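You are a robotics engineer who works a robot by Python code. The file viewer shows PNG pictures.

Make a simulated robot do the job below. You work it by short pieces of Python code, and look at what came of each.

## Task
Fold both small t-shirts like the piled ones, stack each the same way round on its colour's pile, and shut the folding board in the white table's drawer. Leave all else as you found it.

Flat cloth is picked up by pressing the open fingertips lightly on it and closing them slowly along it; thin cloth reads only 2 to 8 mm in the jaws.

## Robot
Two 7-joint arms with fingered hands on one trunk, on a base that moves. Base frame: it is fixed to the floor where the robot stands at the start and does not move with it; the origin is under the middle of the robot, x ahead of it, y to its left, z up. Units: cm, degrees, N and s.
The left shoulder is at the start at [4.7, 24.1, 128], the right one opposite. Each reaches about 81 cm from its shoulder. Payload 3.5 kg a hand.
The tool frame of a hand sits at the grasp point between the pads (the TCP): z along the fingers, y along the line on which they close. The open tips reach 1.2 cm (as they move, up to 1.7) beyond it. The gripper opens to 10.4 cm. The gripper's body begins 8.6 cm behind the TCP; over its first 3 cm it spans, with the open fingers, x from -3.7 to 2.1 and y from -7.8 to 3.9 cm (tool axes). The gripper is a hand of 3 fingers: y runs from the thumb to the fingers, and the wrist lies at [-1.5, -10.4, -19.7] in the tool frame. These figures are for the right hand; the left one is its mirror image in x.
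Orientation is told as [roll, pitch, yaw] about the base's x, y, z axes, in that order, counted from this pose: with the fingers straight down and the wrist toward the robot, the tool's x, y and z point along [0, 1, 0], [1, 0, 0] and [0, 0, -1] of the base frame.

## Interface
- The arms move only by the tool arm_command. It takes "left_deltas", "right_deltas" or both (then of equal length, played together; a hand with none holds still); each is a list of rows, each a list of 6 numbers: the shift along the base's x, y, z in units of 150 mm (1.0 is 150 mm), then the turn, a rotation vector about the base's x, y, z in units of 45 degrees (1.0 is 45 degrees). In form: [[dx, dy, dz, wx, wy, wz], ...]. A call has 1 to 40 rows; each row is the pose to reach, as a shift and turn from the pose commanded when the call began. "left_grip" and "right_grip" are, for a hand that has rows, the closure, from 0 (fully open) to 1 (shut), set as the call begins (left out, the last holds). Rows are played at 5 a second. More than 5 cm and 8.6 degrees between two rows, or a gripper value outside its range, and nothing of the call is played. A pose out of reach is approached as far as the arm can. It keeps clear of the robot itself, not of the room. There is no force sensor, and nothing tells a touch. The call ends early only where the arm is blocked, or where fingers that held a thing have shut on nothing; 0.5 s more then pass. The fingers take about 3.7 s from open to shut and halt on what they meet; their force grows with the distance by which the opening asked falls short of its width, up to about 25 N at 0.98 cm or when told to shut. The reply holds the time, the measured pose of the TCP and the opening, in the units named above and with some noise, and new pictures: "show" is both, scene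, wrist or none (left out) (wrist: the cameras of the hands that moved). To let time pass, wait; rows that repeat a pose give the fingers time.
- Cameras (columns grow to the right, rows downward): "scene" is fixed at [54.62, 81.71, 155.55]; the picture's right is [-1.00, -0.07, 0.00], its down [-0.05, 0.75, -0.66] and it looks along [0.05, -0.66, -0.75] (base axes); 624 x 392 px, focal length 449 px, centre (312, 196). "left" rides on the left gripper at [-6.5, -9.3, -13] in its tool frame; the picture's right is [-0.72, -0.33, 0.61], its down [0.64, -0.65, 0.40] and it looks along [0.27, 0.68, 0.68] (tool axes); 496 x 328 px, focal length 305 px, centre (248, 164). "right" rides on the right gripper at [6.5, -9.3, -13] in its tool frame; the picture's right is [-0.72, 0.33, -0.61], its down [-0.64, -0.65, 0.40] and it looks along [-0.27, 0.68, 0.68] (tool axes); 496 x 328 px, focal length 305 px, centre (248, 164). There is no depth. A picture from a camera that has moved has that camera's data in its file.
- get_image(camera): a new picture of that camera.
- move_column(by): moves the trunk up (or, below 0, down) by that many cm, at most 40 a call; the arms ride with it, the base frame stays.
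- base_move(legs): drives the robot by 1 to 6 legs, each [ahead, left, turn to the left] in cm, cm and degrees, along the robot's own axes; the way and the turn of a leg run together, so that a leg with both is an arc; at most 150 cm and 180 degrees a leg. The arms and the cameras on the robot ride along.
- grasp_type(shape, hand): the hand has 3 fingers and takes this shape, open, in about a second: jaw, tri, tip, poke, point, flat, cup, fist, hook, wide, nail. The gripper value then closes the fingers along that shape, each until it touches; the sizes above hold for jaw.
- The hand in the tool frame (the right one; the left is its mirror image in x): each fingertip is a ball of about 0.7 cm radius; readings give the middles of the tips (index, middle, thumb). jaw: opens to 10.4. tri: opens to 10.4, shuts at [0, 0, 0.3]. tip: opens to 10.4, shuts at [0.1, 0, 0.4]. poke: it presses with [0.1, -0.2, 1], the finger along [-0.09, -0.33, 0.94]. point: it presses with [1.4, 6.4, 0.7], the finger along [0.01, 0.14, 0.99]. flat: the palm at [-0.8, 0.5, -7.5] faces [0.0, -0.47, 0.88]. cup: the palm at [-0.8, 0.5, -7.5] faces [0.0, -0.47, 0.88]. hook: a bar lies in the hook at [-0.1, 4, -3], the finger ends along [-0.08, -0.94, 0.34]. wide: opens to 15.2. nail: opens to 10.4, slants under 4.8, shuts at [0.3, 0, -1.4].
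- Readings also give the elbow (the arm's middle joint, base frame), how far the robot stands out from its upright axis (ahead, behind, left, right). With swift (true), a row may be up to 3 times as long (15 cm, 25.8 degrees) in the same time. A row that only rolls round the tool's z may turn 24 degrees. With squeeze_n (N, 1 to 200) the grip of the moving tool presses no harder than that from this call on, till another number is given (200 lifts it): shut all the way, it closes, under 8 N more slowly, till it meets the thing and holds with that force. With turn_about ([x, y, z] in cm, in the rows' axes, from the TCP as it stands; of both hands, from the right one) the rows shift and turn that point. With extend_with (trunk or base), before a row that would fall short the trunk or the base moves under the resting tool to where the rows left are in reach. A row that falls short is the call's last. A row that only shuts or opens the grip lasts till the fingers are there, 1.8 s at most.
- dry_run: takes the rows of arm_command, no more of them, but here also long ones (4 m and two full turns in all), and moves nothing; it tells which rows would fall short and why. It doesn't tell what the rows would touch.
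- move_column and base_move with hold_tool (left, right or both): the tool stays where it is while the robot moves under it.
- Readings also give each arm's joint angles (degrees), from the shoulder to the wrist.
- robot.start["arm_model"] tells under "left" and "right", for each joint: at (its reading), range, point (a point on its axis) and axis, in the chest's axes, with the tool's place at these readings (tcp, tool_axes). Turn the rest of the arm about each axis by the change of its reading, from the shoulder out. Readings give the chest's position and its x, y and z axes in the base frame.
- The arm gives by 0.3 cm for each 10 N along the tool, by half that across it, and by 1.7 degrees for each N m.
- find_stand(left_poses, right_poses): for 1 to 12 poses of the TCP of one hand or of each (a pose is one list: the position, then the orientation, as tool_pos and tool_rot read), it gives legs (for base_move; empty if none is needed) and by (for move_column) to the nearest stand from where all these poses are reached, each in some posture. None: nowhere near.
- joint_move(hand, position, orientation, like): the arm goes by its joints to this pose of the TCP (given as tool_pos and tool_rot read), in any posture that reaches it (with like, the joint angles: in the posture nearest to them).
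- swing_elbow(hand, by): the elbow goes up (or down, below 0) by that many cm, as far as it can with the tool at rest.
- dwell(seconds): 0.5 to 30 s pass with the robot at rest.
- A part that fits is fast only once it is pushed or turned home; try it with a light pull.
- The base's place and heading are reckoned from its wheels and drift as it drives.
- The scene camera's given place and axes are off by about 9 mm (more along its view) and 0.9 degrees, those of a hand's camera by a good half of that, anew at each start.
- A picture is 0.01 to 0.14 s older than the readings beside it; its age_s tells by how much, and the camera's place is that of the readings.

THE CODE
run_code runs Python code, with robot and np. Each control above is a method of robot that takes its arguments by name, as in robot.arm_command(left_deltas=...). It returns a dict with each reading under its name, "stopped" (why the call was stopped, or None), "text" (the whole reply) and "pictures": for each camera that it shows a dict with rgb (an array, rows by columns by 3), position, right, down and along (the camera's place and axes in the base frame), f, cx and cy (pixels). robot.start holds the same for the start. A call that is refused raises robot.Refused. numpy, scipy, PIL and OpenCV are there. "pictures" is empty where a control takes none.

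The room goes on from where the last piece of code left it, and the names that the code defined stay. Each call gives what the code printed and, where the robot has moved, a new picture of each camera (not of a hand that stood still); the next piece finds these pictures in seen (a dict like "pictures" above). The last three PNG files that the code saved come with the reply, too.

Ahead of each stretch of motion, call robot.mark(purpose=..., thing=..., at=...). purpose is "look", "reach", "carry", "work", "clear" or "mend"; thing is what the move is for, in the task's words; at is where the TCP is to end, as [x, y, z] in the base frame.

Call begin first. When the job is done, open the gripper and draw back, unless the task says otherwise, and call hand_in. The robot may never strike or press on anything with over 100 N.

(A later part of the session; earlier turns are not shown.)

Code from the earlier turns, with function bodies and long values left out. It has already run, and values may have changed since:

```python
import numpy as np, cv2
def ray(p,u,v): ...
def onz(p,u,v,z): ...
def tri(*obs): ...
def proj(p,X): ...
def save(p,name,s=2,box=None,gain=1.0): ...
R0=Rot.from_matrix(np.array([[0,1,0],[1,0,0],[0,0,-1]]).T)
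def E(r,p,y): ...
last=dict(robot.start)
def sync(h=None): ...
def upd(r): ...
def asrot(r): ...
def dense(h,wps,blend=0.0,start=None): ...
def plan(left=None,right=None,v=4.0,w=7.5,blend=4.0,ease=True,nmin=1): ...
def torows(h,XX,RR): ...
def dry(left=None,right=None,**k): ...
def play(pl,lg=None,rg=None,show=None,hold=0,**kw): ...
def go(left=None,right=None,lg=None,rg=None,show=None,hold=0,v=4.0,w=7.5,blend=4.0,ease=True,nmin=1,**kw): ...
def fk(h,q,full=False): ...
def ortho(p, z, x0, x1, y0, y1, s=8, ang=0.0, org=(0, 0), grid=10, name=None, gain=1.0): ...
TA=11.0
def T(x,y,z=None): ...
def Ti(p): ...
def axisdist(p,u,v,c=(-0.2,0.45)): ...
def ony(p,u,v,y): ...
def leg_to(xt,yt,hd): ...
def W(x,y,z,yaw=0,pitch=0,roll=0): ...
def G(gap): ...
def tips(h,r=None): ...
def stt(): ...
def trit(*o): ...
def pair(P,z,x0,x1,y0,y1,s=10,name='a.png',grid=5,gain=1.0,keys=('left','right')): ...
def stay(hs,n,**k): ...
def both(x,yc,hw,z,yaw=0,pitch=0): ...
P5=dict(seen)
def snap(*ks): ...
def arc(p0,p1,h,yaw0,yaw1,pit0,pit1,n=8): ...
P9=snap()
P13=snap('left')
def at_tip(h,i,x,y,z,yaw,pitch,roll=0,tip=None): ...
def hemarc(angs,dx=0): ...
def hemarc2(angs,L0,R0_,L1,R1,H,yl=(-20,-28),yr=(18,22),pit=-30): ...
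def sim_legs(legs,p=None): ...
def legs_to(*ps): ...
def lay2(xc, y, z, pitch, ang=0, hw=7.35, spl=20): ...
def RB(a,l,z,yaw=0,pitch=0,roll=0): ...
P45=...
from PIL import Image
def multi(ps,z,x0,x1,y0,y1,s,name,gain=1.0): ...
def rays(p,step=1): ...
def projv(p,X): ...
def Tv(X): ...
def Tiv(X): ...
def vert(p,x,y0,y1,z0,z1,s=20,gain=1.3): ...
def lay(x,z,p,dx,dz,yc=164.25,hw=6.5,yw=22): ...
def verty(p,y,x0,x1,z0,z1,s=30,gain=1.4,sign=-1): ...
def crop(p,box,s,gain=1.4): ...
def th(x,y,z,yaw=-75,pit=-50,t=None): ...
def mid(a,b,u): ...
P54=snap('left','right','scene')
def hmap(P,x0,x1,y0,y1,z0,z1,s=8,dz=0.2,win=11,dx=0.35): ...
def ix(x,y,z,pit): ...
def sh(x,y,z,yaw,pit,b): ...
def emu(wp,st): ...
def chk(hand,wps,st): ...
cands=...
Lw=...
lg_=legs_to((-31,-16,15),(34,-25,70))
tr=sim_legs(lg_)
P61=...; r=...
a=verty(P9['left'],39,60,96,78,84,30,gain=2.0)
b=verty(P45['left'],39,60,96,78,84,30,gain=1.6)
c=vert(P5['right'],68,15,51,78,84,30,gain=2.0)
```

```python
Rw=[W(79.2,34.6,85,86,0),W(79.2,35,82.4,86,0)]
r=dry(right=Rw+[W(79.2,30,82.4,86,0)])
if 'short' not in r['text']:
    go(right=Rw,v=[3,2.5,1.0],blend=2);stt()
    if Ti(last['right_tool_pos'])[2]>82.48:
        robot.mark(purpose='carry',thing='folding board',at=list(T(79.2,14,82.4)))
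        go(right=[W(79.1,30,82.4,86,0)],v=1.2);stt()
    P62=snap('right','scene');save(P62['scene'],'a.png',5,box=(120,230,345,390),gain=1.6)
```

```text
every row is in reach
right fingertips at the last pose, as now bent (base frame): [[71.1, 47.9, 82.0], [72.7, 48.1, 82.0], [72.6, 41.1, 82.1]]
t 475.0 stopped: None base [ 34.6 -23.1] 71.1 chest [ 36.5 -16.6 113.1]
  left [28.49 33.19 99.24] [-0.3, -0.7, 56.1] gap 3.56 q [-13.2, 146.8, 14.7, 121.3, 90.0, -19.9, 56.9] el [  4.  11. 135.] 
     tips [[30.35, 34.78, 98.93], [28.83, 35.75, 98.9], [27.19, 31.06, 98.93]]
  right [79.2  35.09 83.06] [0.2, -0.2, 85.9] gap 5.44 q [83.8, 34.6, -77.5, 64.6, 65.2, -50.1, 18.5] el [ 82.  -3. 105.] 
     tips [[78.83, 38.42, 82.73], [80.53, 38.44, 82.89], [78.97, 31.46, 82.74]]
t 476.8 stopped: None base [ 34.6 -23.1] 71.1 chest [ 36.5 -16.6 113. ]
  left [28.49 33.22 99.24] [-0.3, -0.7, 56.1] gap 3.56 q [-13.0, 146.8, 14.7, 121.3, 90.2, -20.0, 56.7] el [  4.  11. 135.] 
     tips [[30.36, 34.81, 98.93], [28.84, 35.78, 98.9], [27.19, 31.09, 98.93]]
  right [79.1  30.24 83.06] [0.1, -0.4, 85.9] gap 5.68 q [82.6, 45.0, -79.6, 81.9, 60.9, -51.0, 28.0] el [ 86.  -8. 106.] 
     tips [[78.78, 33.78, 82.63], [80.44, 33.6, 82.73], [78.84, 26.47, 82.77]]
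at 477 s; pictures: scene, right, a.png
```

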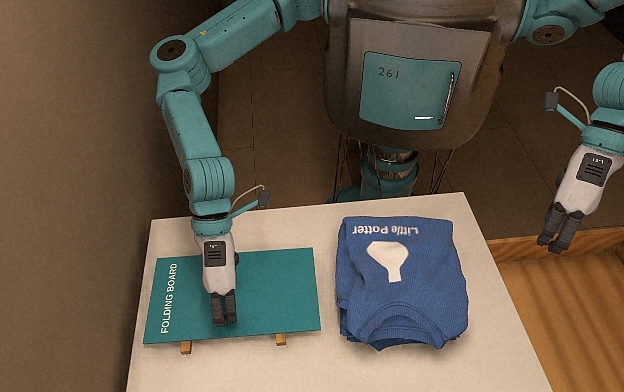

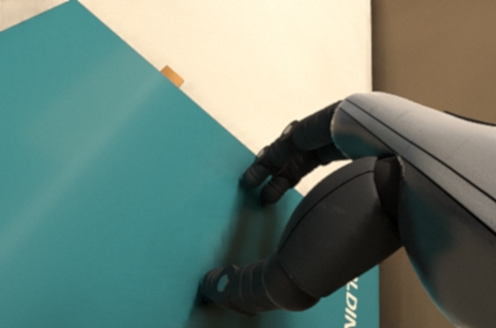

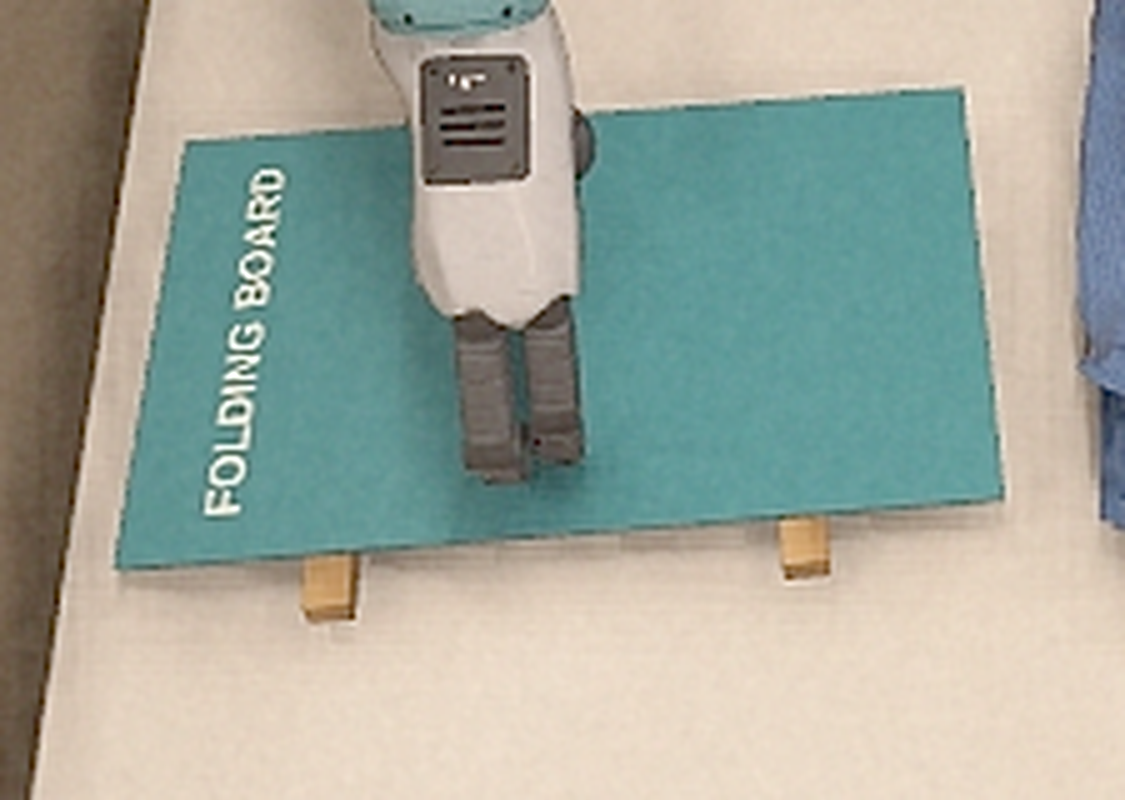

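```python
sc=P62['scene']
print('strip far ends',Ti(onz(sc,120+328/5,230+610/5,81.6)).round(1),Ti(onz(sc,120+805/5,230+567/5,81.6)).round(1))
print('board',[Ti(onz(sc,120+u/5,230+v/5,82)).round(1).tolist() for u,v in ((187,141),(962,88),(1003,497),(117,567))])
go(right=[W(79.1,29.5,82.62,86,0)],v=1.0,ease=False)
b=Ti(last['robot x, y, heading'][:2]);hd=last['robot x, y, heading'][2]-TA
r=upd(robot.base_move(legs=legs_to((b[0]-0.3,b[1]-11,hd))));sync();stt()
P63=snap('right','scene');save(P63['scene'],'a.png',5,box=(120,190,345,370),gain=1.6)
```

```text
strip far ends [86.7 37.5 81.6] [70.7 38.  81.6]
board [[93.2, 18.2, 82.0], [63.0, 19.4, 82.0], [63.7, 36.5, 82.0], [93.8, 35.3, 82.0]]
t 479.0 stopped: None base [ 34.1 -33.9] 70.8 chest [ 36.3 -27.3 113. ]
  left [28.25 22.51 99.21] [-0.3, -0.6, 56.2] gap 3.56 q [-13.0, 146.8, 14.7, 121.3, 90.2, -20.0, 56.7] el [  3.  -0. 135.] 
     tips [[30.11, 24.1, 98.9], [28.6, 25.07, 98.87], [26.96, 20.38, 98.9]]
  right [78.85 18.79 82.7 ] [0.1, 0.0, 85.9] gap 5.44 q [82.1, 46.2, -79.7, 83.6, 60.5, -51.1, 28.7] el [ 86. -19. 106.] 
     tips [[78.53, 22.32, 82.24], [80.19, 22.13, 82.29], [78.65, 15.22, 82.4]]
at 479 s; pictures: scene, right, left, a.png
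```

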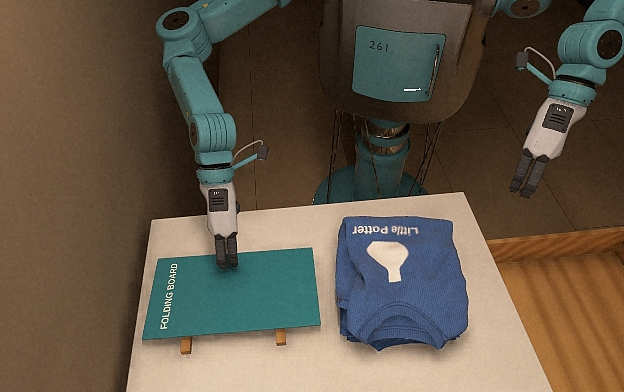

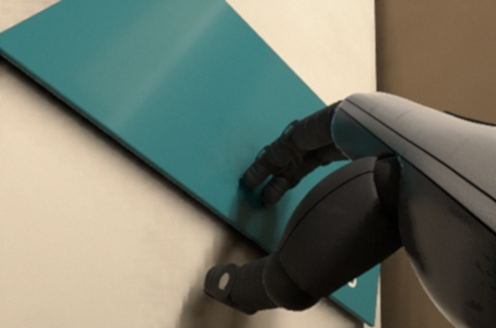

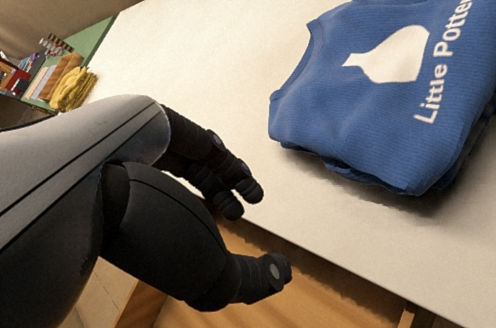

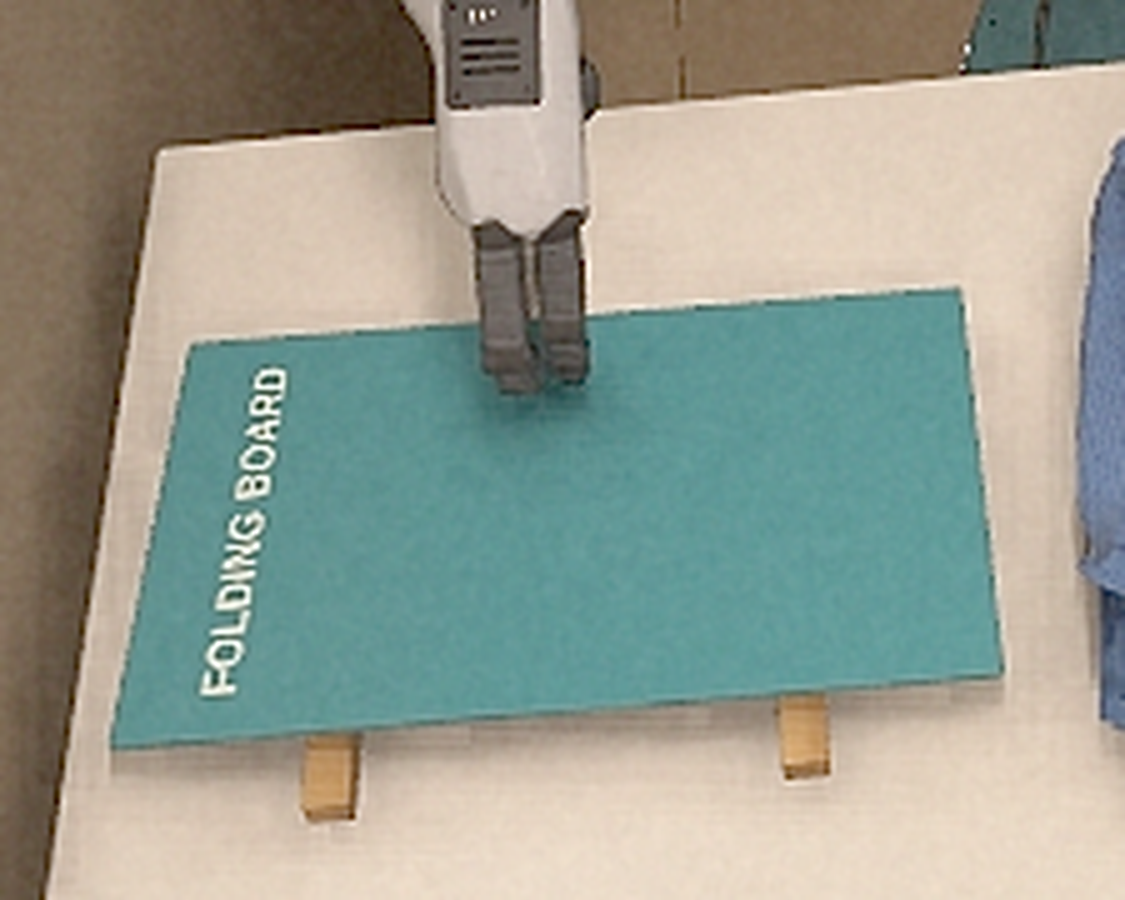

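```python
def rt(x,y,z,yaw=88,pit=-50,g=3.2): return at_tip('right',2,x,y,z,yaw,pit,0,[0,-g/2-0.8,0.3])
Ra=[W(78.9,19.5,86,86,-8),W(79,20,88,87,-35),rt(79.3,15.5,83.5),rt(79.4,16.5,81.3)]
Rp=[rt(79.4,33.5,81.3)];Rl=[W(79,37,92,88,-40),W(77,38,102,88,-25)]
r=dry(right=Ra+Rp);r=dry(right=Ra+Rp+Rl)
ortho(P63['right'],81.4,60,98,4,40,16,ang=TA,grid=5,name='a.png',gain=1.4)
```

```text
every row is in reach
right fingertips at the last pose, as now bent (base frame): [[70.4, 51.8, 85.7], [72.1, 52.0, 85.7], [71.7, 47.3, 80.4]]
every row is in reach
right fingertips at the last pose, as now bent (base frame): [[67.2, 55.2, 103.1], [68.9, 55.4, 103.1], [68.9, 48.9, 100.2]]
at 479 s; pictures: scene, a.png
```

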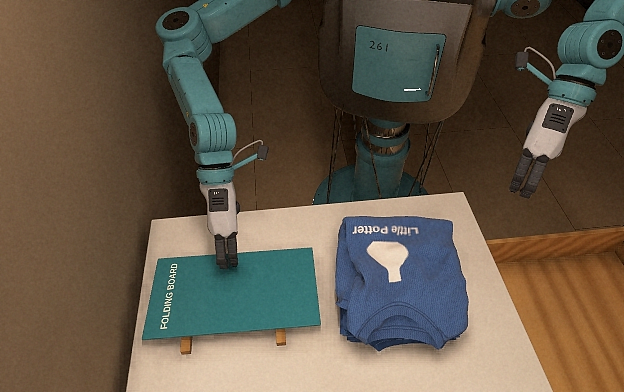

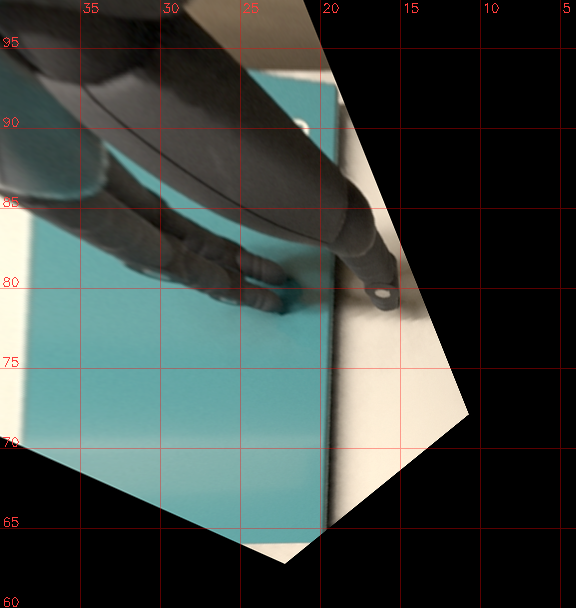

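```python
robot.mark(purpose='reach',thing='folding board',at=list(Rp[0][0]))
go(right=Ra[:2],rg=G(3.2),v=[2,3.5],w=8,blend=2);stt()
if Ti(last['right_elbow'])[0]<88.5:
    go(right=Ra[2:],v=[3,2.5,1.2],w=8,blend=1.5);stt()
P64=snap('right','scene');save(P64['right'],'a.png',2.4,gain=1.5)
```

```text
t 481.3 stopped: None base [ 34.1 -33.9] 70.8 chest [ 36.3 -27.3 113. ]
  left [28.26 22.44 99.22] [-0.3, -0.6, 56.2] gap 3.56 q [-13.0, 146.8, 14.7, 121.3, 90.2, -20.0, 56.7] el [  3.  -0. 135.] 
     tips [[30.12, 24.03, 98.91], [28.6, 25.0, 98.88], [26.96, 20.3, 98.91]]
  right [79.02 20.   88.  ] [-0.2, -34.9, 87.0] gap 3.04 q [59.0, 56.1, -61.2, 101.2, 10.4, -27.9, 60.8] el [ 87. -27. 101.] 
     tips [[78.5, 22.11, 88.99], [80.22, 22.06, 88.97], [78.96, 18.19, 86.33]]
t 482.9 stopped: None base [ 34.1 -33.9] 70.8 chest [ 36.3 -27.3 113. ]
  left [28.26 22.44 99.22] [-0.3, -0.6, 56.2] gap 3.56 q [-13.0, 146.8, 14.7, 121.3, 90.2, -20.0, 56.7] el [  3.  -0. 135.] 
     tips [[30.12, 24.03, 98.91], [28.6, 25.0, 98.88], [26.96, 20.3, 98.91]]
  right [79.47 17.77 83.28] [-0.2, -50.0, 88.2] gap 3.08 q [24.7, 41.9, -26.7, 95.3, -30.0, -6.6, 73.4] el [ 80. -32.  91.] 
     tips [[78.9, 19.54, 84.77], [80.62, 19.53, 84.77], [79.47, 16.46, 81.19]]
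at 483 s; pictures: scene, right, a.png
```

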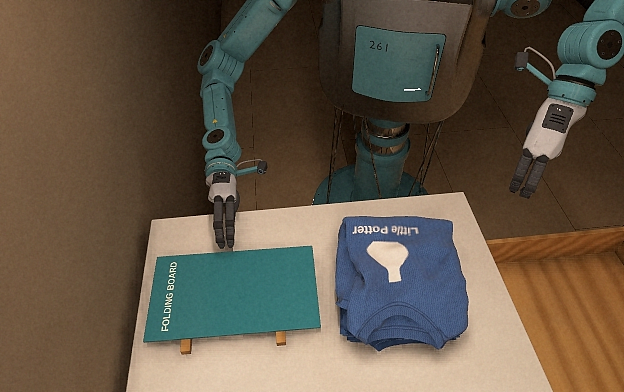

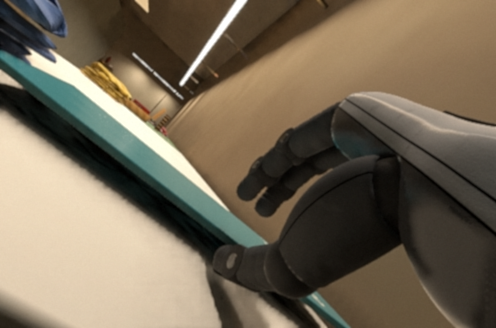

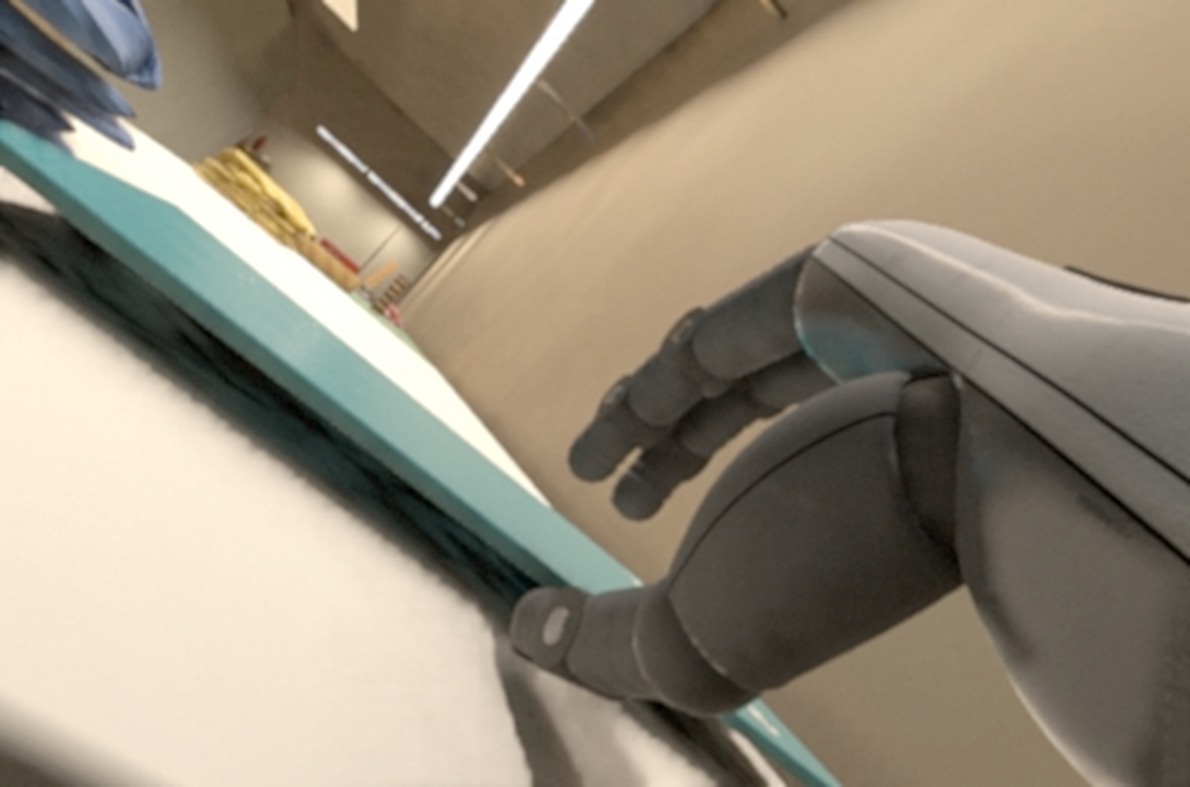

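```python
robot.mark(purpose='work',thing='folding board',at=list(rt(79.4,32.5,81.3)[0]))
go(right=[rt(79.4,24.5,81.3)],v=1.4);stt()
P65=snap('right','scene');save(P65['right'],'a.png',2,gain=1.5);ortho(P65['scene'],82,58,98,15,50,16,ang=TA,grid=5,name='b.png',gain=1.5)
```

```text
t 484.7 stopped: None base [ 34.1 -33.9] 70.8 chest [ 36.3 -27.3 113. ]
  left [28.26 22.44 99.22] [-0.2, -0.6, 56.2] gap 3.56 q [-13.0, 146.8, 14.7, 121.3, 90.2, -20.0, 56.7] el [  3.  -0. 135.] 
     tips [[30.12, 24.03, 98.91], [28.6, 25.0, 98.88], [26.96, 20.3, 98.91]]
  right [79.41 25.79 83.35] [-0.1, -50.0, 88.2] gap 3.2 q [41.0, 33.0, -34.8, 76.7, -28.5, -3.2, 70.8] el [ 79. -24.  91.] 
     tips [[78.84, 27.56, 84.84], [80.56, 27.56, 84.84], [79.35, 24.38, 81.3]]
at 485 s; pictures: scene, right, a.png, b.png
```

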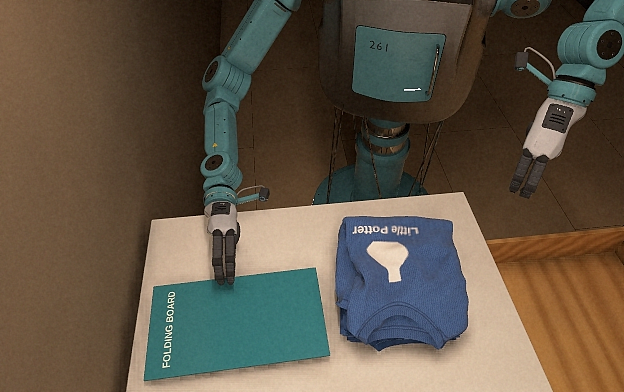

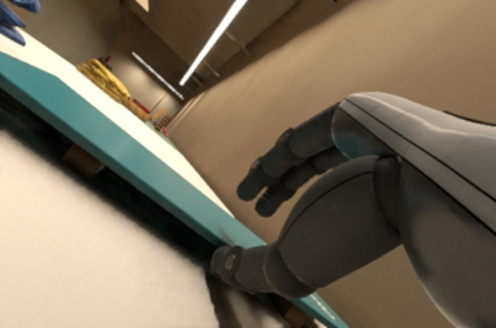

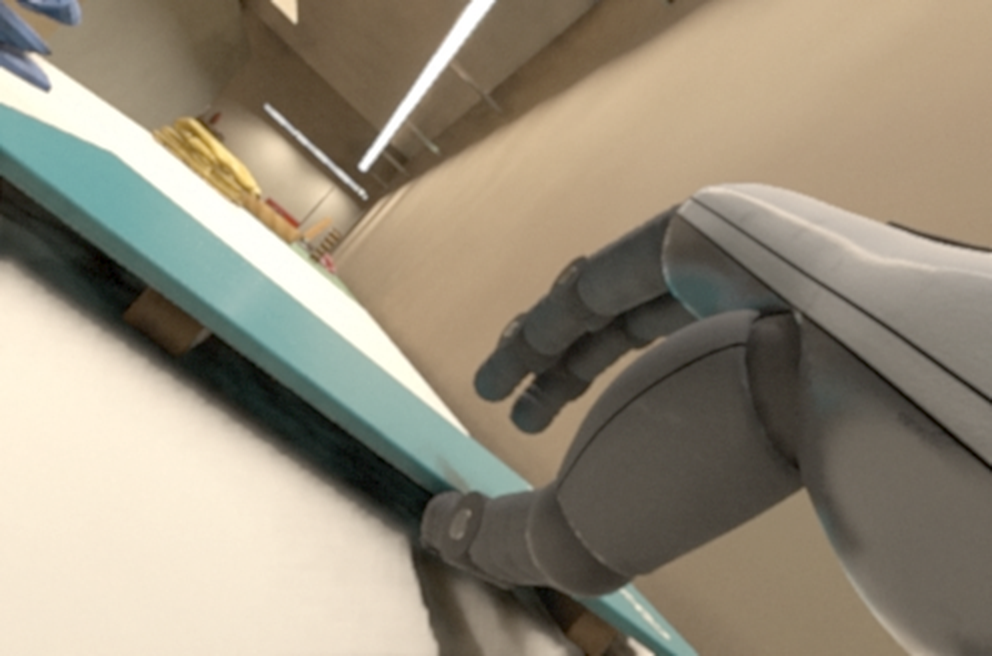

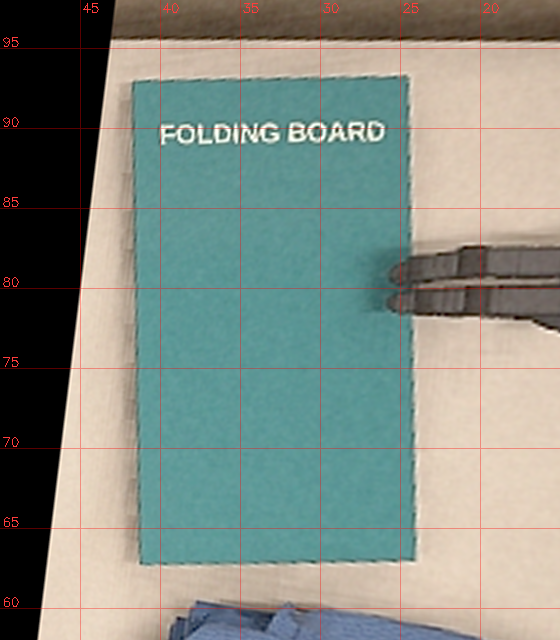

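```python
go(right=[rt(78.7,32.3,81.3)],v=1.2);stt()
P66=snap('right','scene');save(P66['right'],'a.png',2,gain=1.5);ortho(P66['scene'],82,58,98,18,53,16,ang=TA,grid=5,name='b.png',gain=1.5)
```

```text
t 487.0 stopped: None base [ 34.1 -33.9] 70.8 chest [ 36.3 -27.4 113. ]
  left [28.26 22.42 99.23] [-0.2, -0.6, 56.1] gap 3.56 q [-13.0, 146.8, 14.7, 121.3, 90.2, -20.0, 56.7] el [  3.  -0. 135.] 
     tips [[30.12, 24.0, 98.92], [28.6, 24.98, 98.89], [26.96, 20.29, 98.92]]
  right [78.75 33.6  83.38] [-0.1, -50.0, 88.2] gap 3.2 q [54.5, 18.4, -33.0, 50.2, -31.1, 6.1, 65.3] el [ 74. -15.  93.] 
     tips [[78.17, 35.37, 84.87], [79.89, 35.37, 84.87], [78.68, 32.19, 81.33]]
at 487 s; pictures: scene, right, a.png, b.png
```

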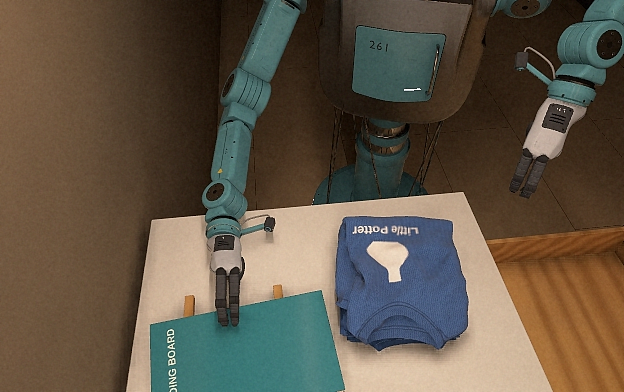

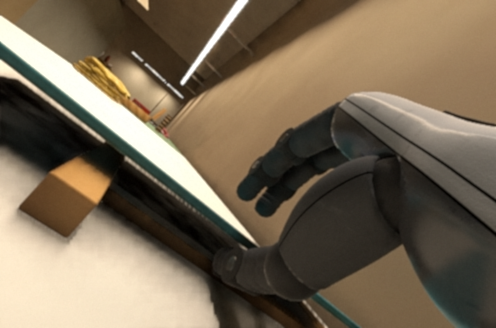

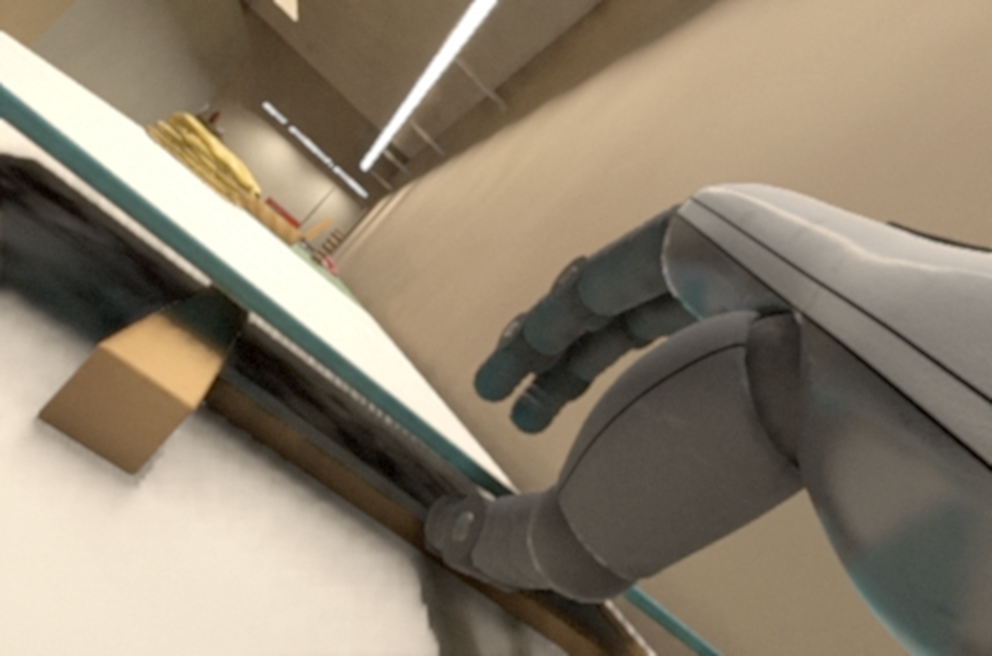

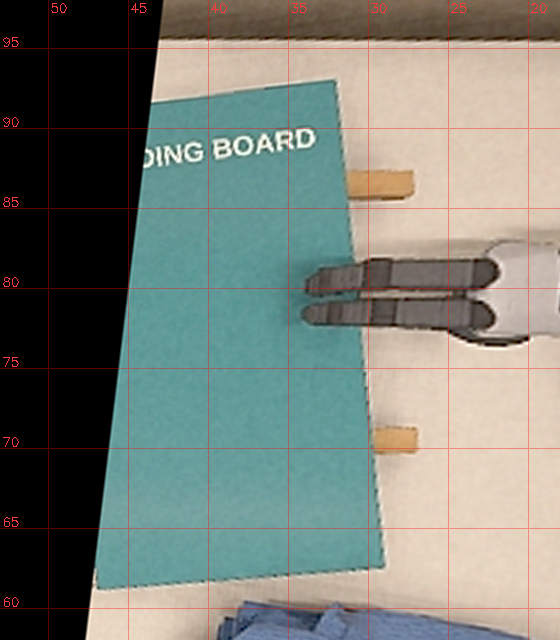

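```python
Rg=[W(78.0,34.5,83.35,94,-50)]
Rl=[W(77.8,35.6,87,94,-50),W(77.6,36,92,94,-45),W(77,34,100,92,-35),W(74,27,107,88,-28)]
r=dry(right=Rg+Rl)
if 'short' not in r['text']:
    go(right=Rg,v=0.8,w=3)
    Pa=snap('right')
    stay(['right'],2,rg=1);stt()
    Pb=snap('right','scene')
    Image.fromarray(np.hstack([crop(Pa['right'],(130,120,380,328),2.6,1.5),crop(Pb['right'],(130,120,380,328),2.6,1.5)])).save('a.png')
```

```text
every row is in reach
right fingertips at the last pose, as now bent (base frame): [[66.6, 42.7, 107.7], [68.3, 43.0, 107.7], [67.8, 38.7, 105.6]]
t 490.5 stopped: None base [ 34.1 -33.9] 70.8 chest [ 36.3 -27.4 113. ]
  left [28.26 22.43 99.22] [-0.3, -0.6, 56.2] gap 3.56 q [-13.0, 146.8, 14.7, 121.3, 90.2, -20.0, 56.7] el [  3.  -0. 135.] 
     tips [[30.12, 24.02, 98.91], [28.6, 24.99, 98.88], [26.96, 20.29, 98.91]]
  right [78.08 34.43 83.41] [0.2, -50.0, 93.8] gap 0.48 q [58.6, 16.3, -31.5, 40.8, -38.6, 16.9, 70.6] el [ 74. -13.  94.] 
     tips [[77.42, 34.67, 83.37], [79.1, 34.9, 83.39], [78.13, 33.5, 81.78]]
at 491 s; pictures: scene, right, a.png
```

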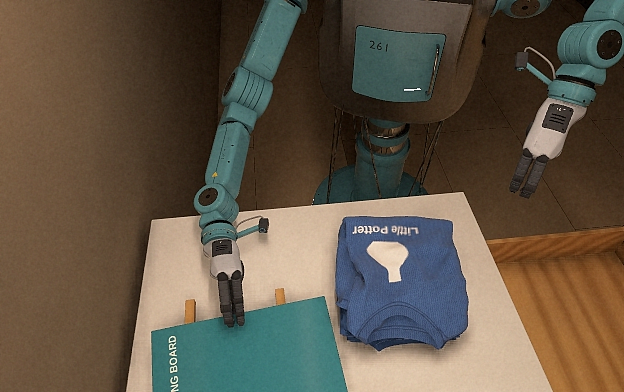

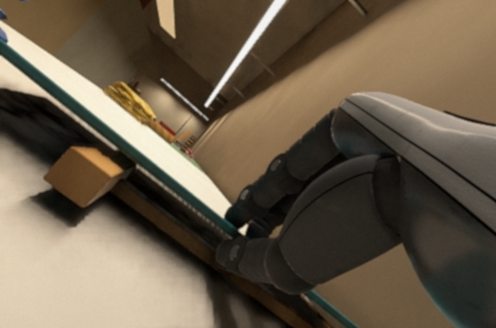

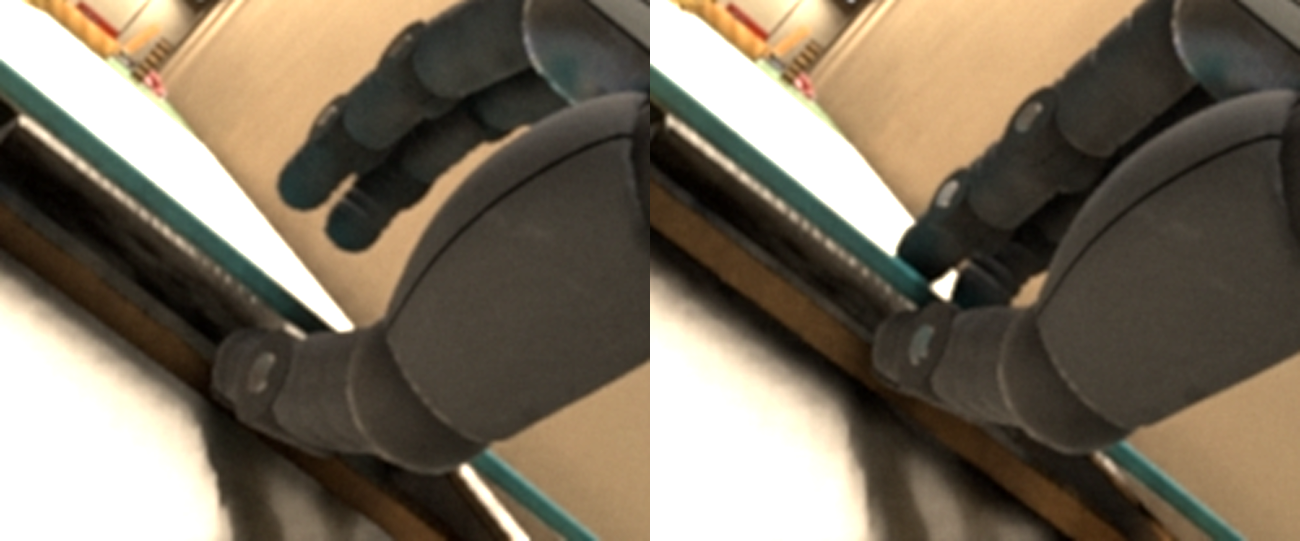

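```python
import inspect
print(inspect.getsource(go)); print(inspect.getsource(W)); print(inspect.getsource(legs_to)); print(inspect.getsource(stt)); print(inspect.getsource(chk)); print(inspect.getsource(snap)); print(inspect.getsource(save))
stt()
P=snap('right','scene')
print(type(P))
```

```text
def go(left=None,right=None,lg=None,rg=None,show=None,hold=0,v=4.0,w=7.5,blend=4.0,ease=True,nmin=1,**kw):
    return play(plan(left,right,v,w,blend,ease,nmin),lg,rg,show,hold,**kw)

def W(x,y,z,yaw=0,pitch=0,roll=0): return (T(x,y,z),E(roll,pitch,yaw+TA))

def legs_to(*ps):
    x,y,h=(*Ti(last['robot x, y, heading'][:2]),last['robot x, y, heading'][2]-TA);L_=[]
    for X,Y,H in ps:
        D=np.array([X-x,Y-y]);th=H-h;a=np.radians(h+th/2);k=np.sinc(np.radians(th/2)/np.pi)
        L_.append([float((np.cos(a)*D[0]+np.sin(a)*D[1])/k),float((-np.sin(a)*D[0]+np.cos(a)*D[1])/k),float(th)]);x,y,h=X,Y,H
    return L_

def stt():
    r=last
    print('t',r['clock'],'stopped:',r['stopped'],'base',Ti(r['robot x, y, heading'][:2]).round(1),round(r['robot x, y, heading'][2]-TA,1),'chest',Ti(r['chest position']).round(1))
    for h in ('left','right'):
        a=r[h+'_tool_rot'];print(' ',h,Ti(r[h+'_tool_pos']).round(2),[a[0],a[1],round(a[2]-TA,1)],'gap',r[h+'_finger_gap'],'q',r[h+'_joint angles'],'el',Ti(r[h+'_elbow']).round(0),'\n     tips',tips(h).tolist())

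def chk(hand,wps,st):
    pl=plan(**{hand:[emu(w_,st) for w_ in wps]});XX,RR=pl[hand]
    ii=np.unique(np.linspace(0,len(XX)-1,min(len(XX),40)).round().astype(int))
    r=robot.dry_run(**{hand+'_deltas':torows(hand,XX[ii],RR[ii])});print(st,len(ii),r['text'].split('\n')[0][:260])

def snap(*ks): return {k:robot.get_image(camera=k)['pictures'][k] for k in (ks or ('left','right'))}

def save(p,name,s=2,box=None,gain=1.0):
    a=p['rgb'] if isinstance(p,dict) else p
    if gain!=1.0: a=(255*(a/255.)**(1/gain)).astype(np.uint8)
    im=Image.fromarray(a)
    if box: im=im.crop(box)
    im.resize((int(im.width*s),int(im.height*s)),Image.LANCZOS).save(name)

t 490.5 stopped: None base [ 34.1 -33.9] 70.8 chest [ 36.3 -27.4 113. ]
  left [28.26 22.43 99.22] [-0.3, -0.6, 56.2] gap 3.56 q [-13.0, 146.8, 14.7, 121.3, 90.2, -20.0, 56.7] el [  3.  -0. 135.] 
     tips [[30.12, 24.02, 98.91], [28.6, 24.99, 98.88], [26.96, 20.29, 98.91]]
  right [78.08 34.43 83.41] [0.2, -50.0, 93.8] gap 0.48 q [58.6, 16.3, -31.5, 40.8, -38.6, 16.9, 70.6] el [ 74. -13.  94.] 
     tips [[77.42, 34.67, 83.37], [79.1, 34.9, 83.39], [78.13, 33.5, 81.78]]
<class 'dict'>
at 491 s; pictures: none, as the robot has not moved
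```

```python
robot.mark(purpose='carry',thing='folding board',at=[float(v) for v in T(10.5,47,70.5)])
r=go(right=Rl,v=2.5,w=5,show='both')
stt()
```

```text
t 493.6 stopped: None base [ 34.1 -33.9] 70.8 chest [ 36.4 -27.3 113.1]
  left [28.26 22.46 99.2 ] [-0.3, -0.6, 56.2] gap 3.56 q [-13.1, 146.8, 14.7, 121.3, 90.1, -19.9, 56.8] el [  3.  -0. 135.] 
     tips [[30.12, 24.05, 98.89], [28.61, 25.02, 98.86], [26.97, 20.32, 98.89]]
  right [ 74.1   26.98 106.85] [0.1, -27.9, 87.7] gap 0.0 q [145.1, 28.5, -147.1, 90.7, 42.7, -14.3, 96.2] el [ 79. -17. 130.] 
     tips [[73.53, 27.01, 106.51], [75.24, 26.99, 106.59], [74.06, 25.68, 105.94]]
at 494 s; pictures: scene, right
```

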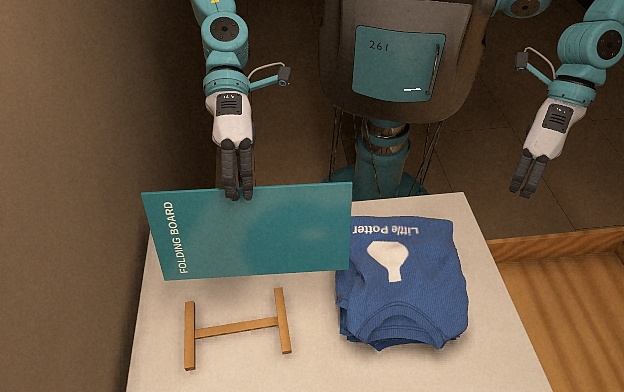

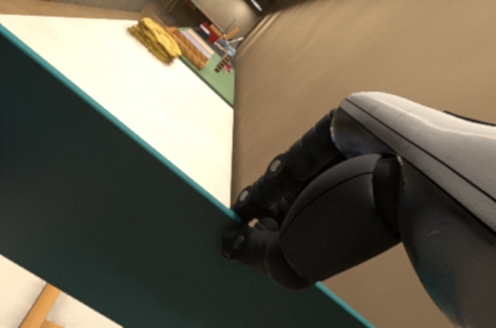

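```python
P=snap('right','left','scene')
save(P['scene'],'a.png',s=4,box=(120,120,380,390),gain=1.3)
save(P['right'],'b.png',s=2.5,gain=2.0)
save(P['left'],'c.png',s=2,gain=1.3)
print(last['text'])
```

```text
clock: 493.6
left_tool_pos: [23.46, 27.44, 99.2]
left_tool_rot: [-0.3, -0.6, 67.2]
left_finger_gap: 3.56
left_shape: jaw
left_fingertips: [[-0.66, 2.35, 0.34], [1.14, 2.31, 0.36], [-0.11, -2.5, 0.28]]
left_joint angles: [-13.1, 146.8, 14.7, 121.3, 90.1, -19.9, 56.8]
left_elbow: [3.4, 0.5, 134.9]
right_tool_pos: [67.59, 40.62, 106.85]
right_tool_rot: [0.1, -27.9, 98.7]
right_finger_gap: 0.0
right_shape: jaw
right_fingertips: [[0.57, -0.15, 0.31], [-1.14, -0.07, 0.26], [-0.01, -1.57, 0.2]]
right_joint angles: [145.1, 28.5, -147.1, 90.7, 42.7, -14.3, 96.2]
right_elbow: [80.8, -1.8, 129.8]
right joints allow a turn about the tool's z of: [130.0, -10.0]
trunk travel left (down, up): [-22.4, 53.0]
robot x, y, heading: [39.98, -26.78, 81.8]
stands out: [74.0, 24.0, 47.0, 45.0]
chest position: [40.9, -19.89, 113.06]
chest axes: [[0.1332, 0.9715, -0.1959], [-0.9907, 0.1358, 0.0001], [0.0267, 0.1941, 0.9806]]
at 494 s; pictures: a.png, b.png, c.png
```

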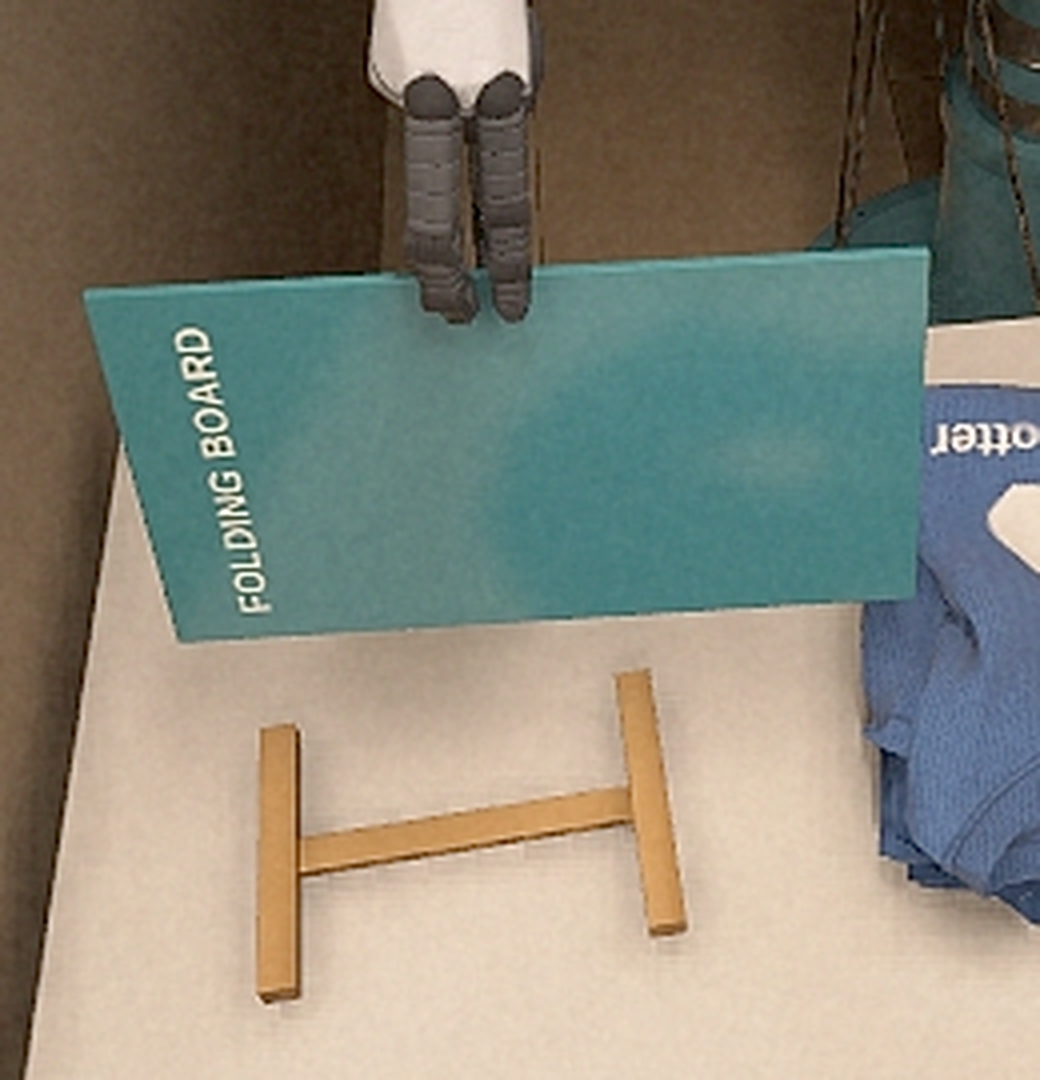

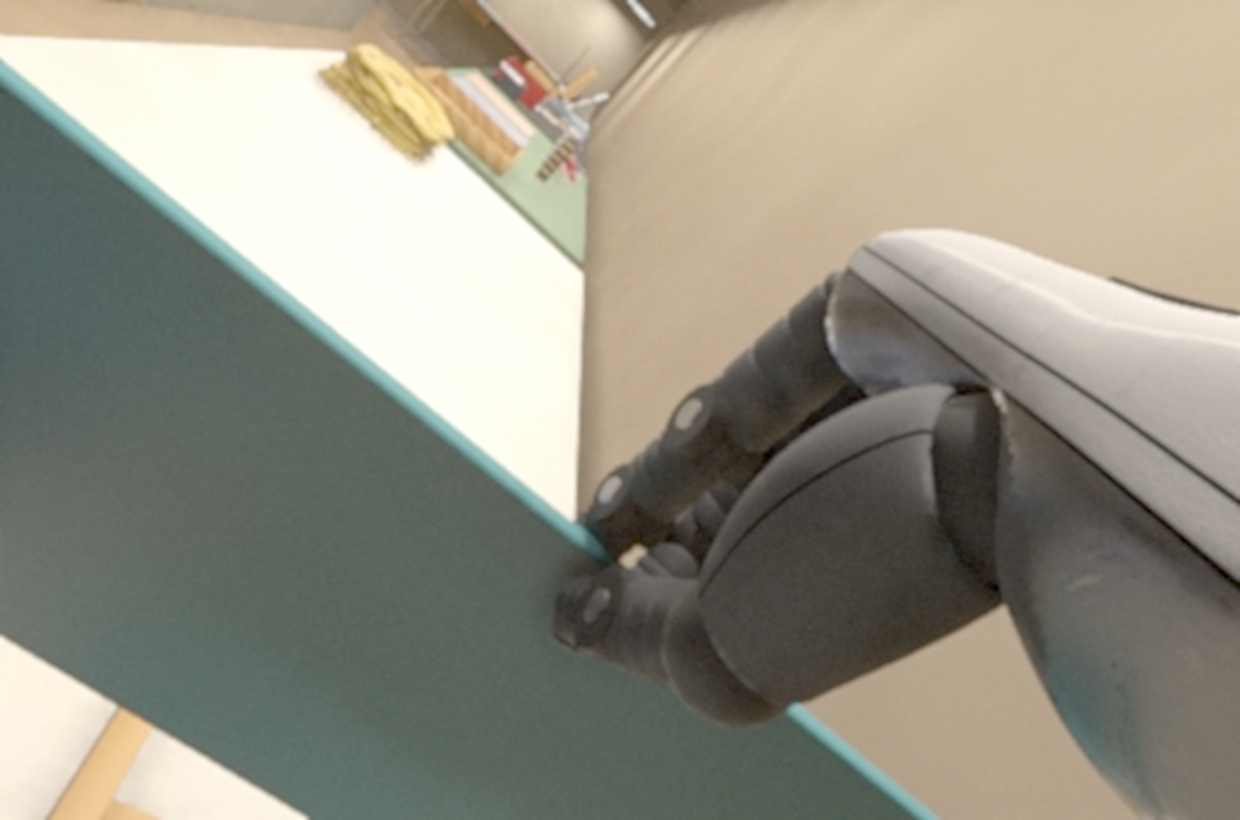

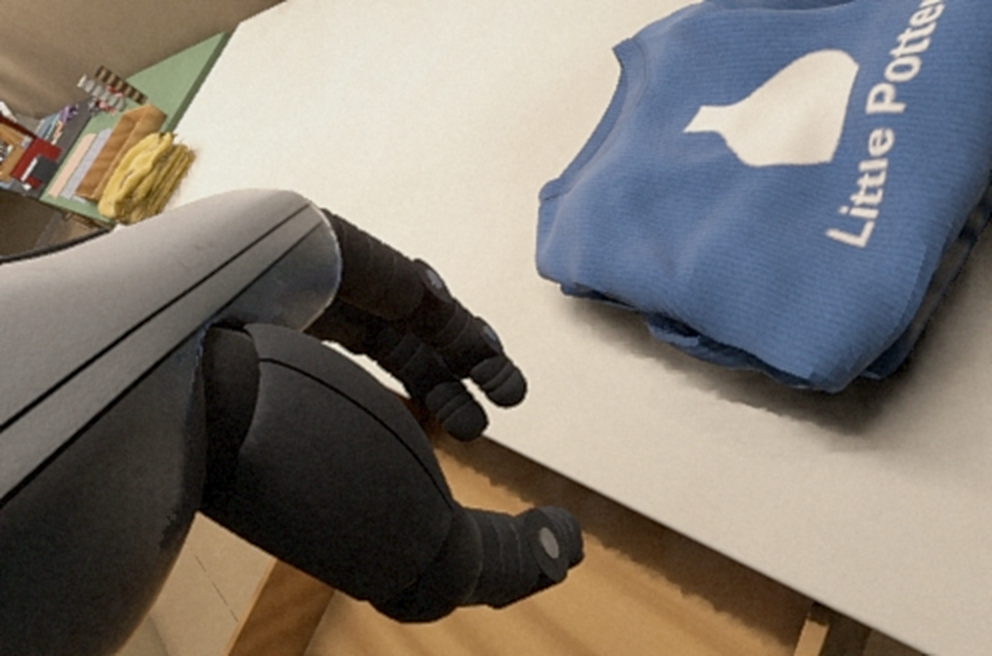

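```python
from scipy.optimize import least_squares
from scipy.spatial.transform import Rotation as Rot
def projp(p,X):
    d=np.array(X)-np.array(p['position']); z=d@np.array(p['along'])
    return np.array([p['cx']+p['f']*(d@np.array(p['right']))/z, p['cy']+p['f']*(d@np.array(p['down']))/z])
def board_corners(q):
    # q: near-edge centre (table frame), yaw, slope down, roll
    Rm=Rot.from_euler('ZXY',[q[3],-q[4],q[5]],degrees=True).as_matrix()
    return [np.array(q[:3])+Rm@np.array(c) for c in ((15.15,0,0),(-15.15,0,0),(-15.15,17.1,0),(15.15,17.1,0))]
uv=np.array([(84,291),(928,250),(914,597),(179,641)])/4+120-0.5+0.125
def f(q): return np.concatenate([projp(P['scene'],T(*c))-u for c,u in zip(board_corners(q),uv)])
s=least_squares(f,[74,26,108,0,55,0]);print(s.x.round(2),np.abs(s.fun).max().round(2));print(np.round(board_corners(s.x),1))
```

```text
[ 73.2   25.39 107.68  -3.7   74.86  -0.83] 0.09
[[ 88.3  24.6 107.7]
 [ 58.1  26.2 107.6]
 [ 58.4  30.6  91.1]
 [ 88.6  29.1  91.2]]
at 494 s; pictures: none, as the robot has not moved
```

```python
Rw=[W(11.3,55,100,93,-28),W(11.3,55,84,93,-28),W(11.3,50,76,93,-35),W(11.3,47,70.5,93,-38),W(11.3,43,72,93,-38),W(11.3,38,90,93,-25)]
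Lw=[W(-22,36,90,40,-35),W(-16,30,73,25,-58),W(-9,30,71.5,22,-60),W(10,30,71.5,22,-60),W(28,30,71.5,22,-60)]
for st in [(-7,-9,70),(-5,-8,65),(-5,-10,75),(-10,-8,65)]:
    chk('right',Rw,st); chk('left',Lw,st)
```

```text
(-7, -9, 70) 21 every row is in reach
(-7, -9, 70) 23 left hand would fall short: row 4, 5, 6, 7 (row 4: joint 4 at its end (1 is at the shoulder); short by 0.9 cm and 2.0 degrees; another posture of the arm reaches the last pose; with extend_with the robot looks for a place from which the rows are in reach)
(-5, -8, 65) 23 every row is in reach
(-5, -8, 65) 24 left hand would fall short: row 4, 5, 6, 7, 8, 9, 10, 11, 12 (row 4: joint 4 at its end (1 is at the shoulder); short by 2.0 cm and 3.0 degrees; another posture of the arm reaches the last pose; with extend_with the robot looks for a place from which the rows 
(-5, -10, 75) 21 every row is in reach
(-5, -10, 75) 23 every row is in reach
(-10, -8, 65) 22 every row is in reach
(-10, -8, 65) 23 left hand would fall short: row 4, 5, 6, 7, 8, 9, 10, 11, 12, 13, 14 (row 4: joint 4 at its end (1 is at the shoulder); short by 3.6 cm and 7.0 degrees; another posture of the arm reaches the last pose; with extend_with the robot looks for a place from which t
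at 494 s; pictures: scene
```

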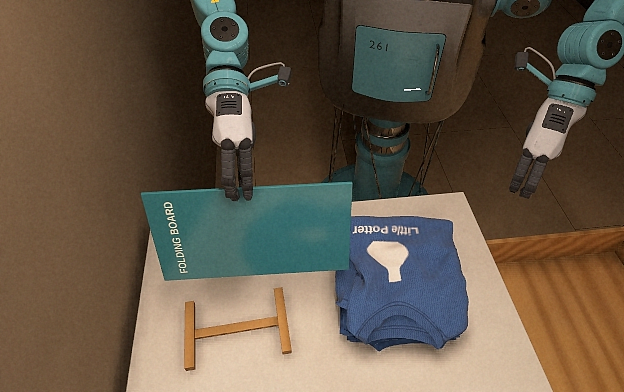

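```python
st=(-5,-11,77)
chk('right',Rw,st); chk('left',Lw,st)
up=[W(73,26.5,110.5,87,-28)]
print(dry(right=up)['text'][:200])
legs=legs_to(st);print(legs, sim_legs(legs)[::4].round(1))
robot.mark(purpose='carry',thing='folding board',at=[float(v) for v in T(10.5,47,70.5)])
go(right=up,v=2,w=4)
r=upd(robot.base_move(legs=legs));sync();print(r['stopped']);stt()
P=snap('right','left','scene')
save(P['left'],'c.png',s=2,gain=1.3);save(P['right'],'b.png',s=2,gain=1.5)
```

```text
(-5, -11, 77) 20 every row is in reach
(-5, -11, 77) 24 every row is in reach
every row is in reach
right fingertips at the last pose, as now bent (base frame): [[66.0, 39.9, 110.2], [67.8, 40.2, 110.2], [66.8, 38.7, 109.6]]
every row is in reach
right fingertips at the last pose, as now bent (base frame): [[66.0, 39.9, 110.2], [67.8, 40.2, 110.2], [66.8, 38.7, 109.6]]
[[11.170290918515706, 43.97719878971368, 6.200000000000003]] [[ 32.2 -32.7  71.1]
 [ 24.6 -27.8  72.4]
 [ 16.8 -23.1  73.6]
 [  9.  -18.5  74.8]
 [  1.  -14.2  76.1]]
None
t 498.0 stopped: None base [ -4.2 -11.7] 77.0 chest [ -2.7  -4.6 113. ]
  left [-15.64  44.1   99.21] [-0.3, -0.6, 61.8] gap 3.56 q [-12.9, 146.7, 14.7, 121.4, 90.4, -20.1, 56.5] el [-38.  19. 135.] 
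     tips [[-13.95, 45.87, 98.9], [-15.55, 46.68, 98.87], [-16.72, 41.85, 98.9]]
  right [ 28.53  52.54 110.44] [0.1, -27.8, 92.4] gap 0.0 q [150.1, 27.0, -147.0, 91.3, 59.1, -15.6, 83.5] el [ 38.   8. 132.] 
     tips [[27.96, 52.53, 110.1], [29.74, 52.65, 110.11], [28.59, 51.25, 109.53]]
at 498 s; pictures: scene, right, left, c.png, b.png
```

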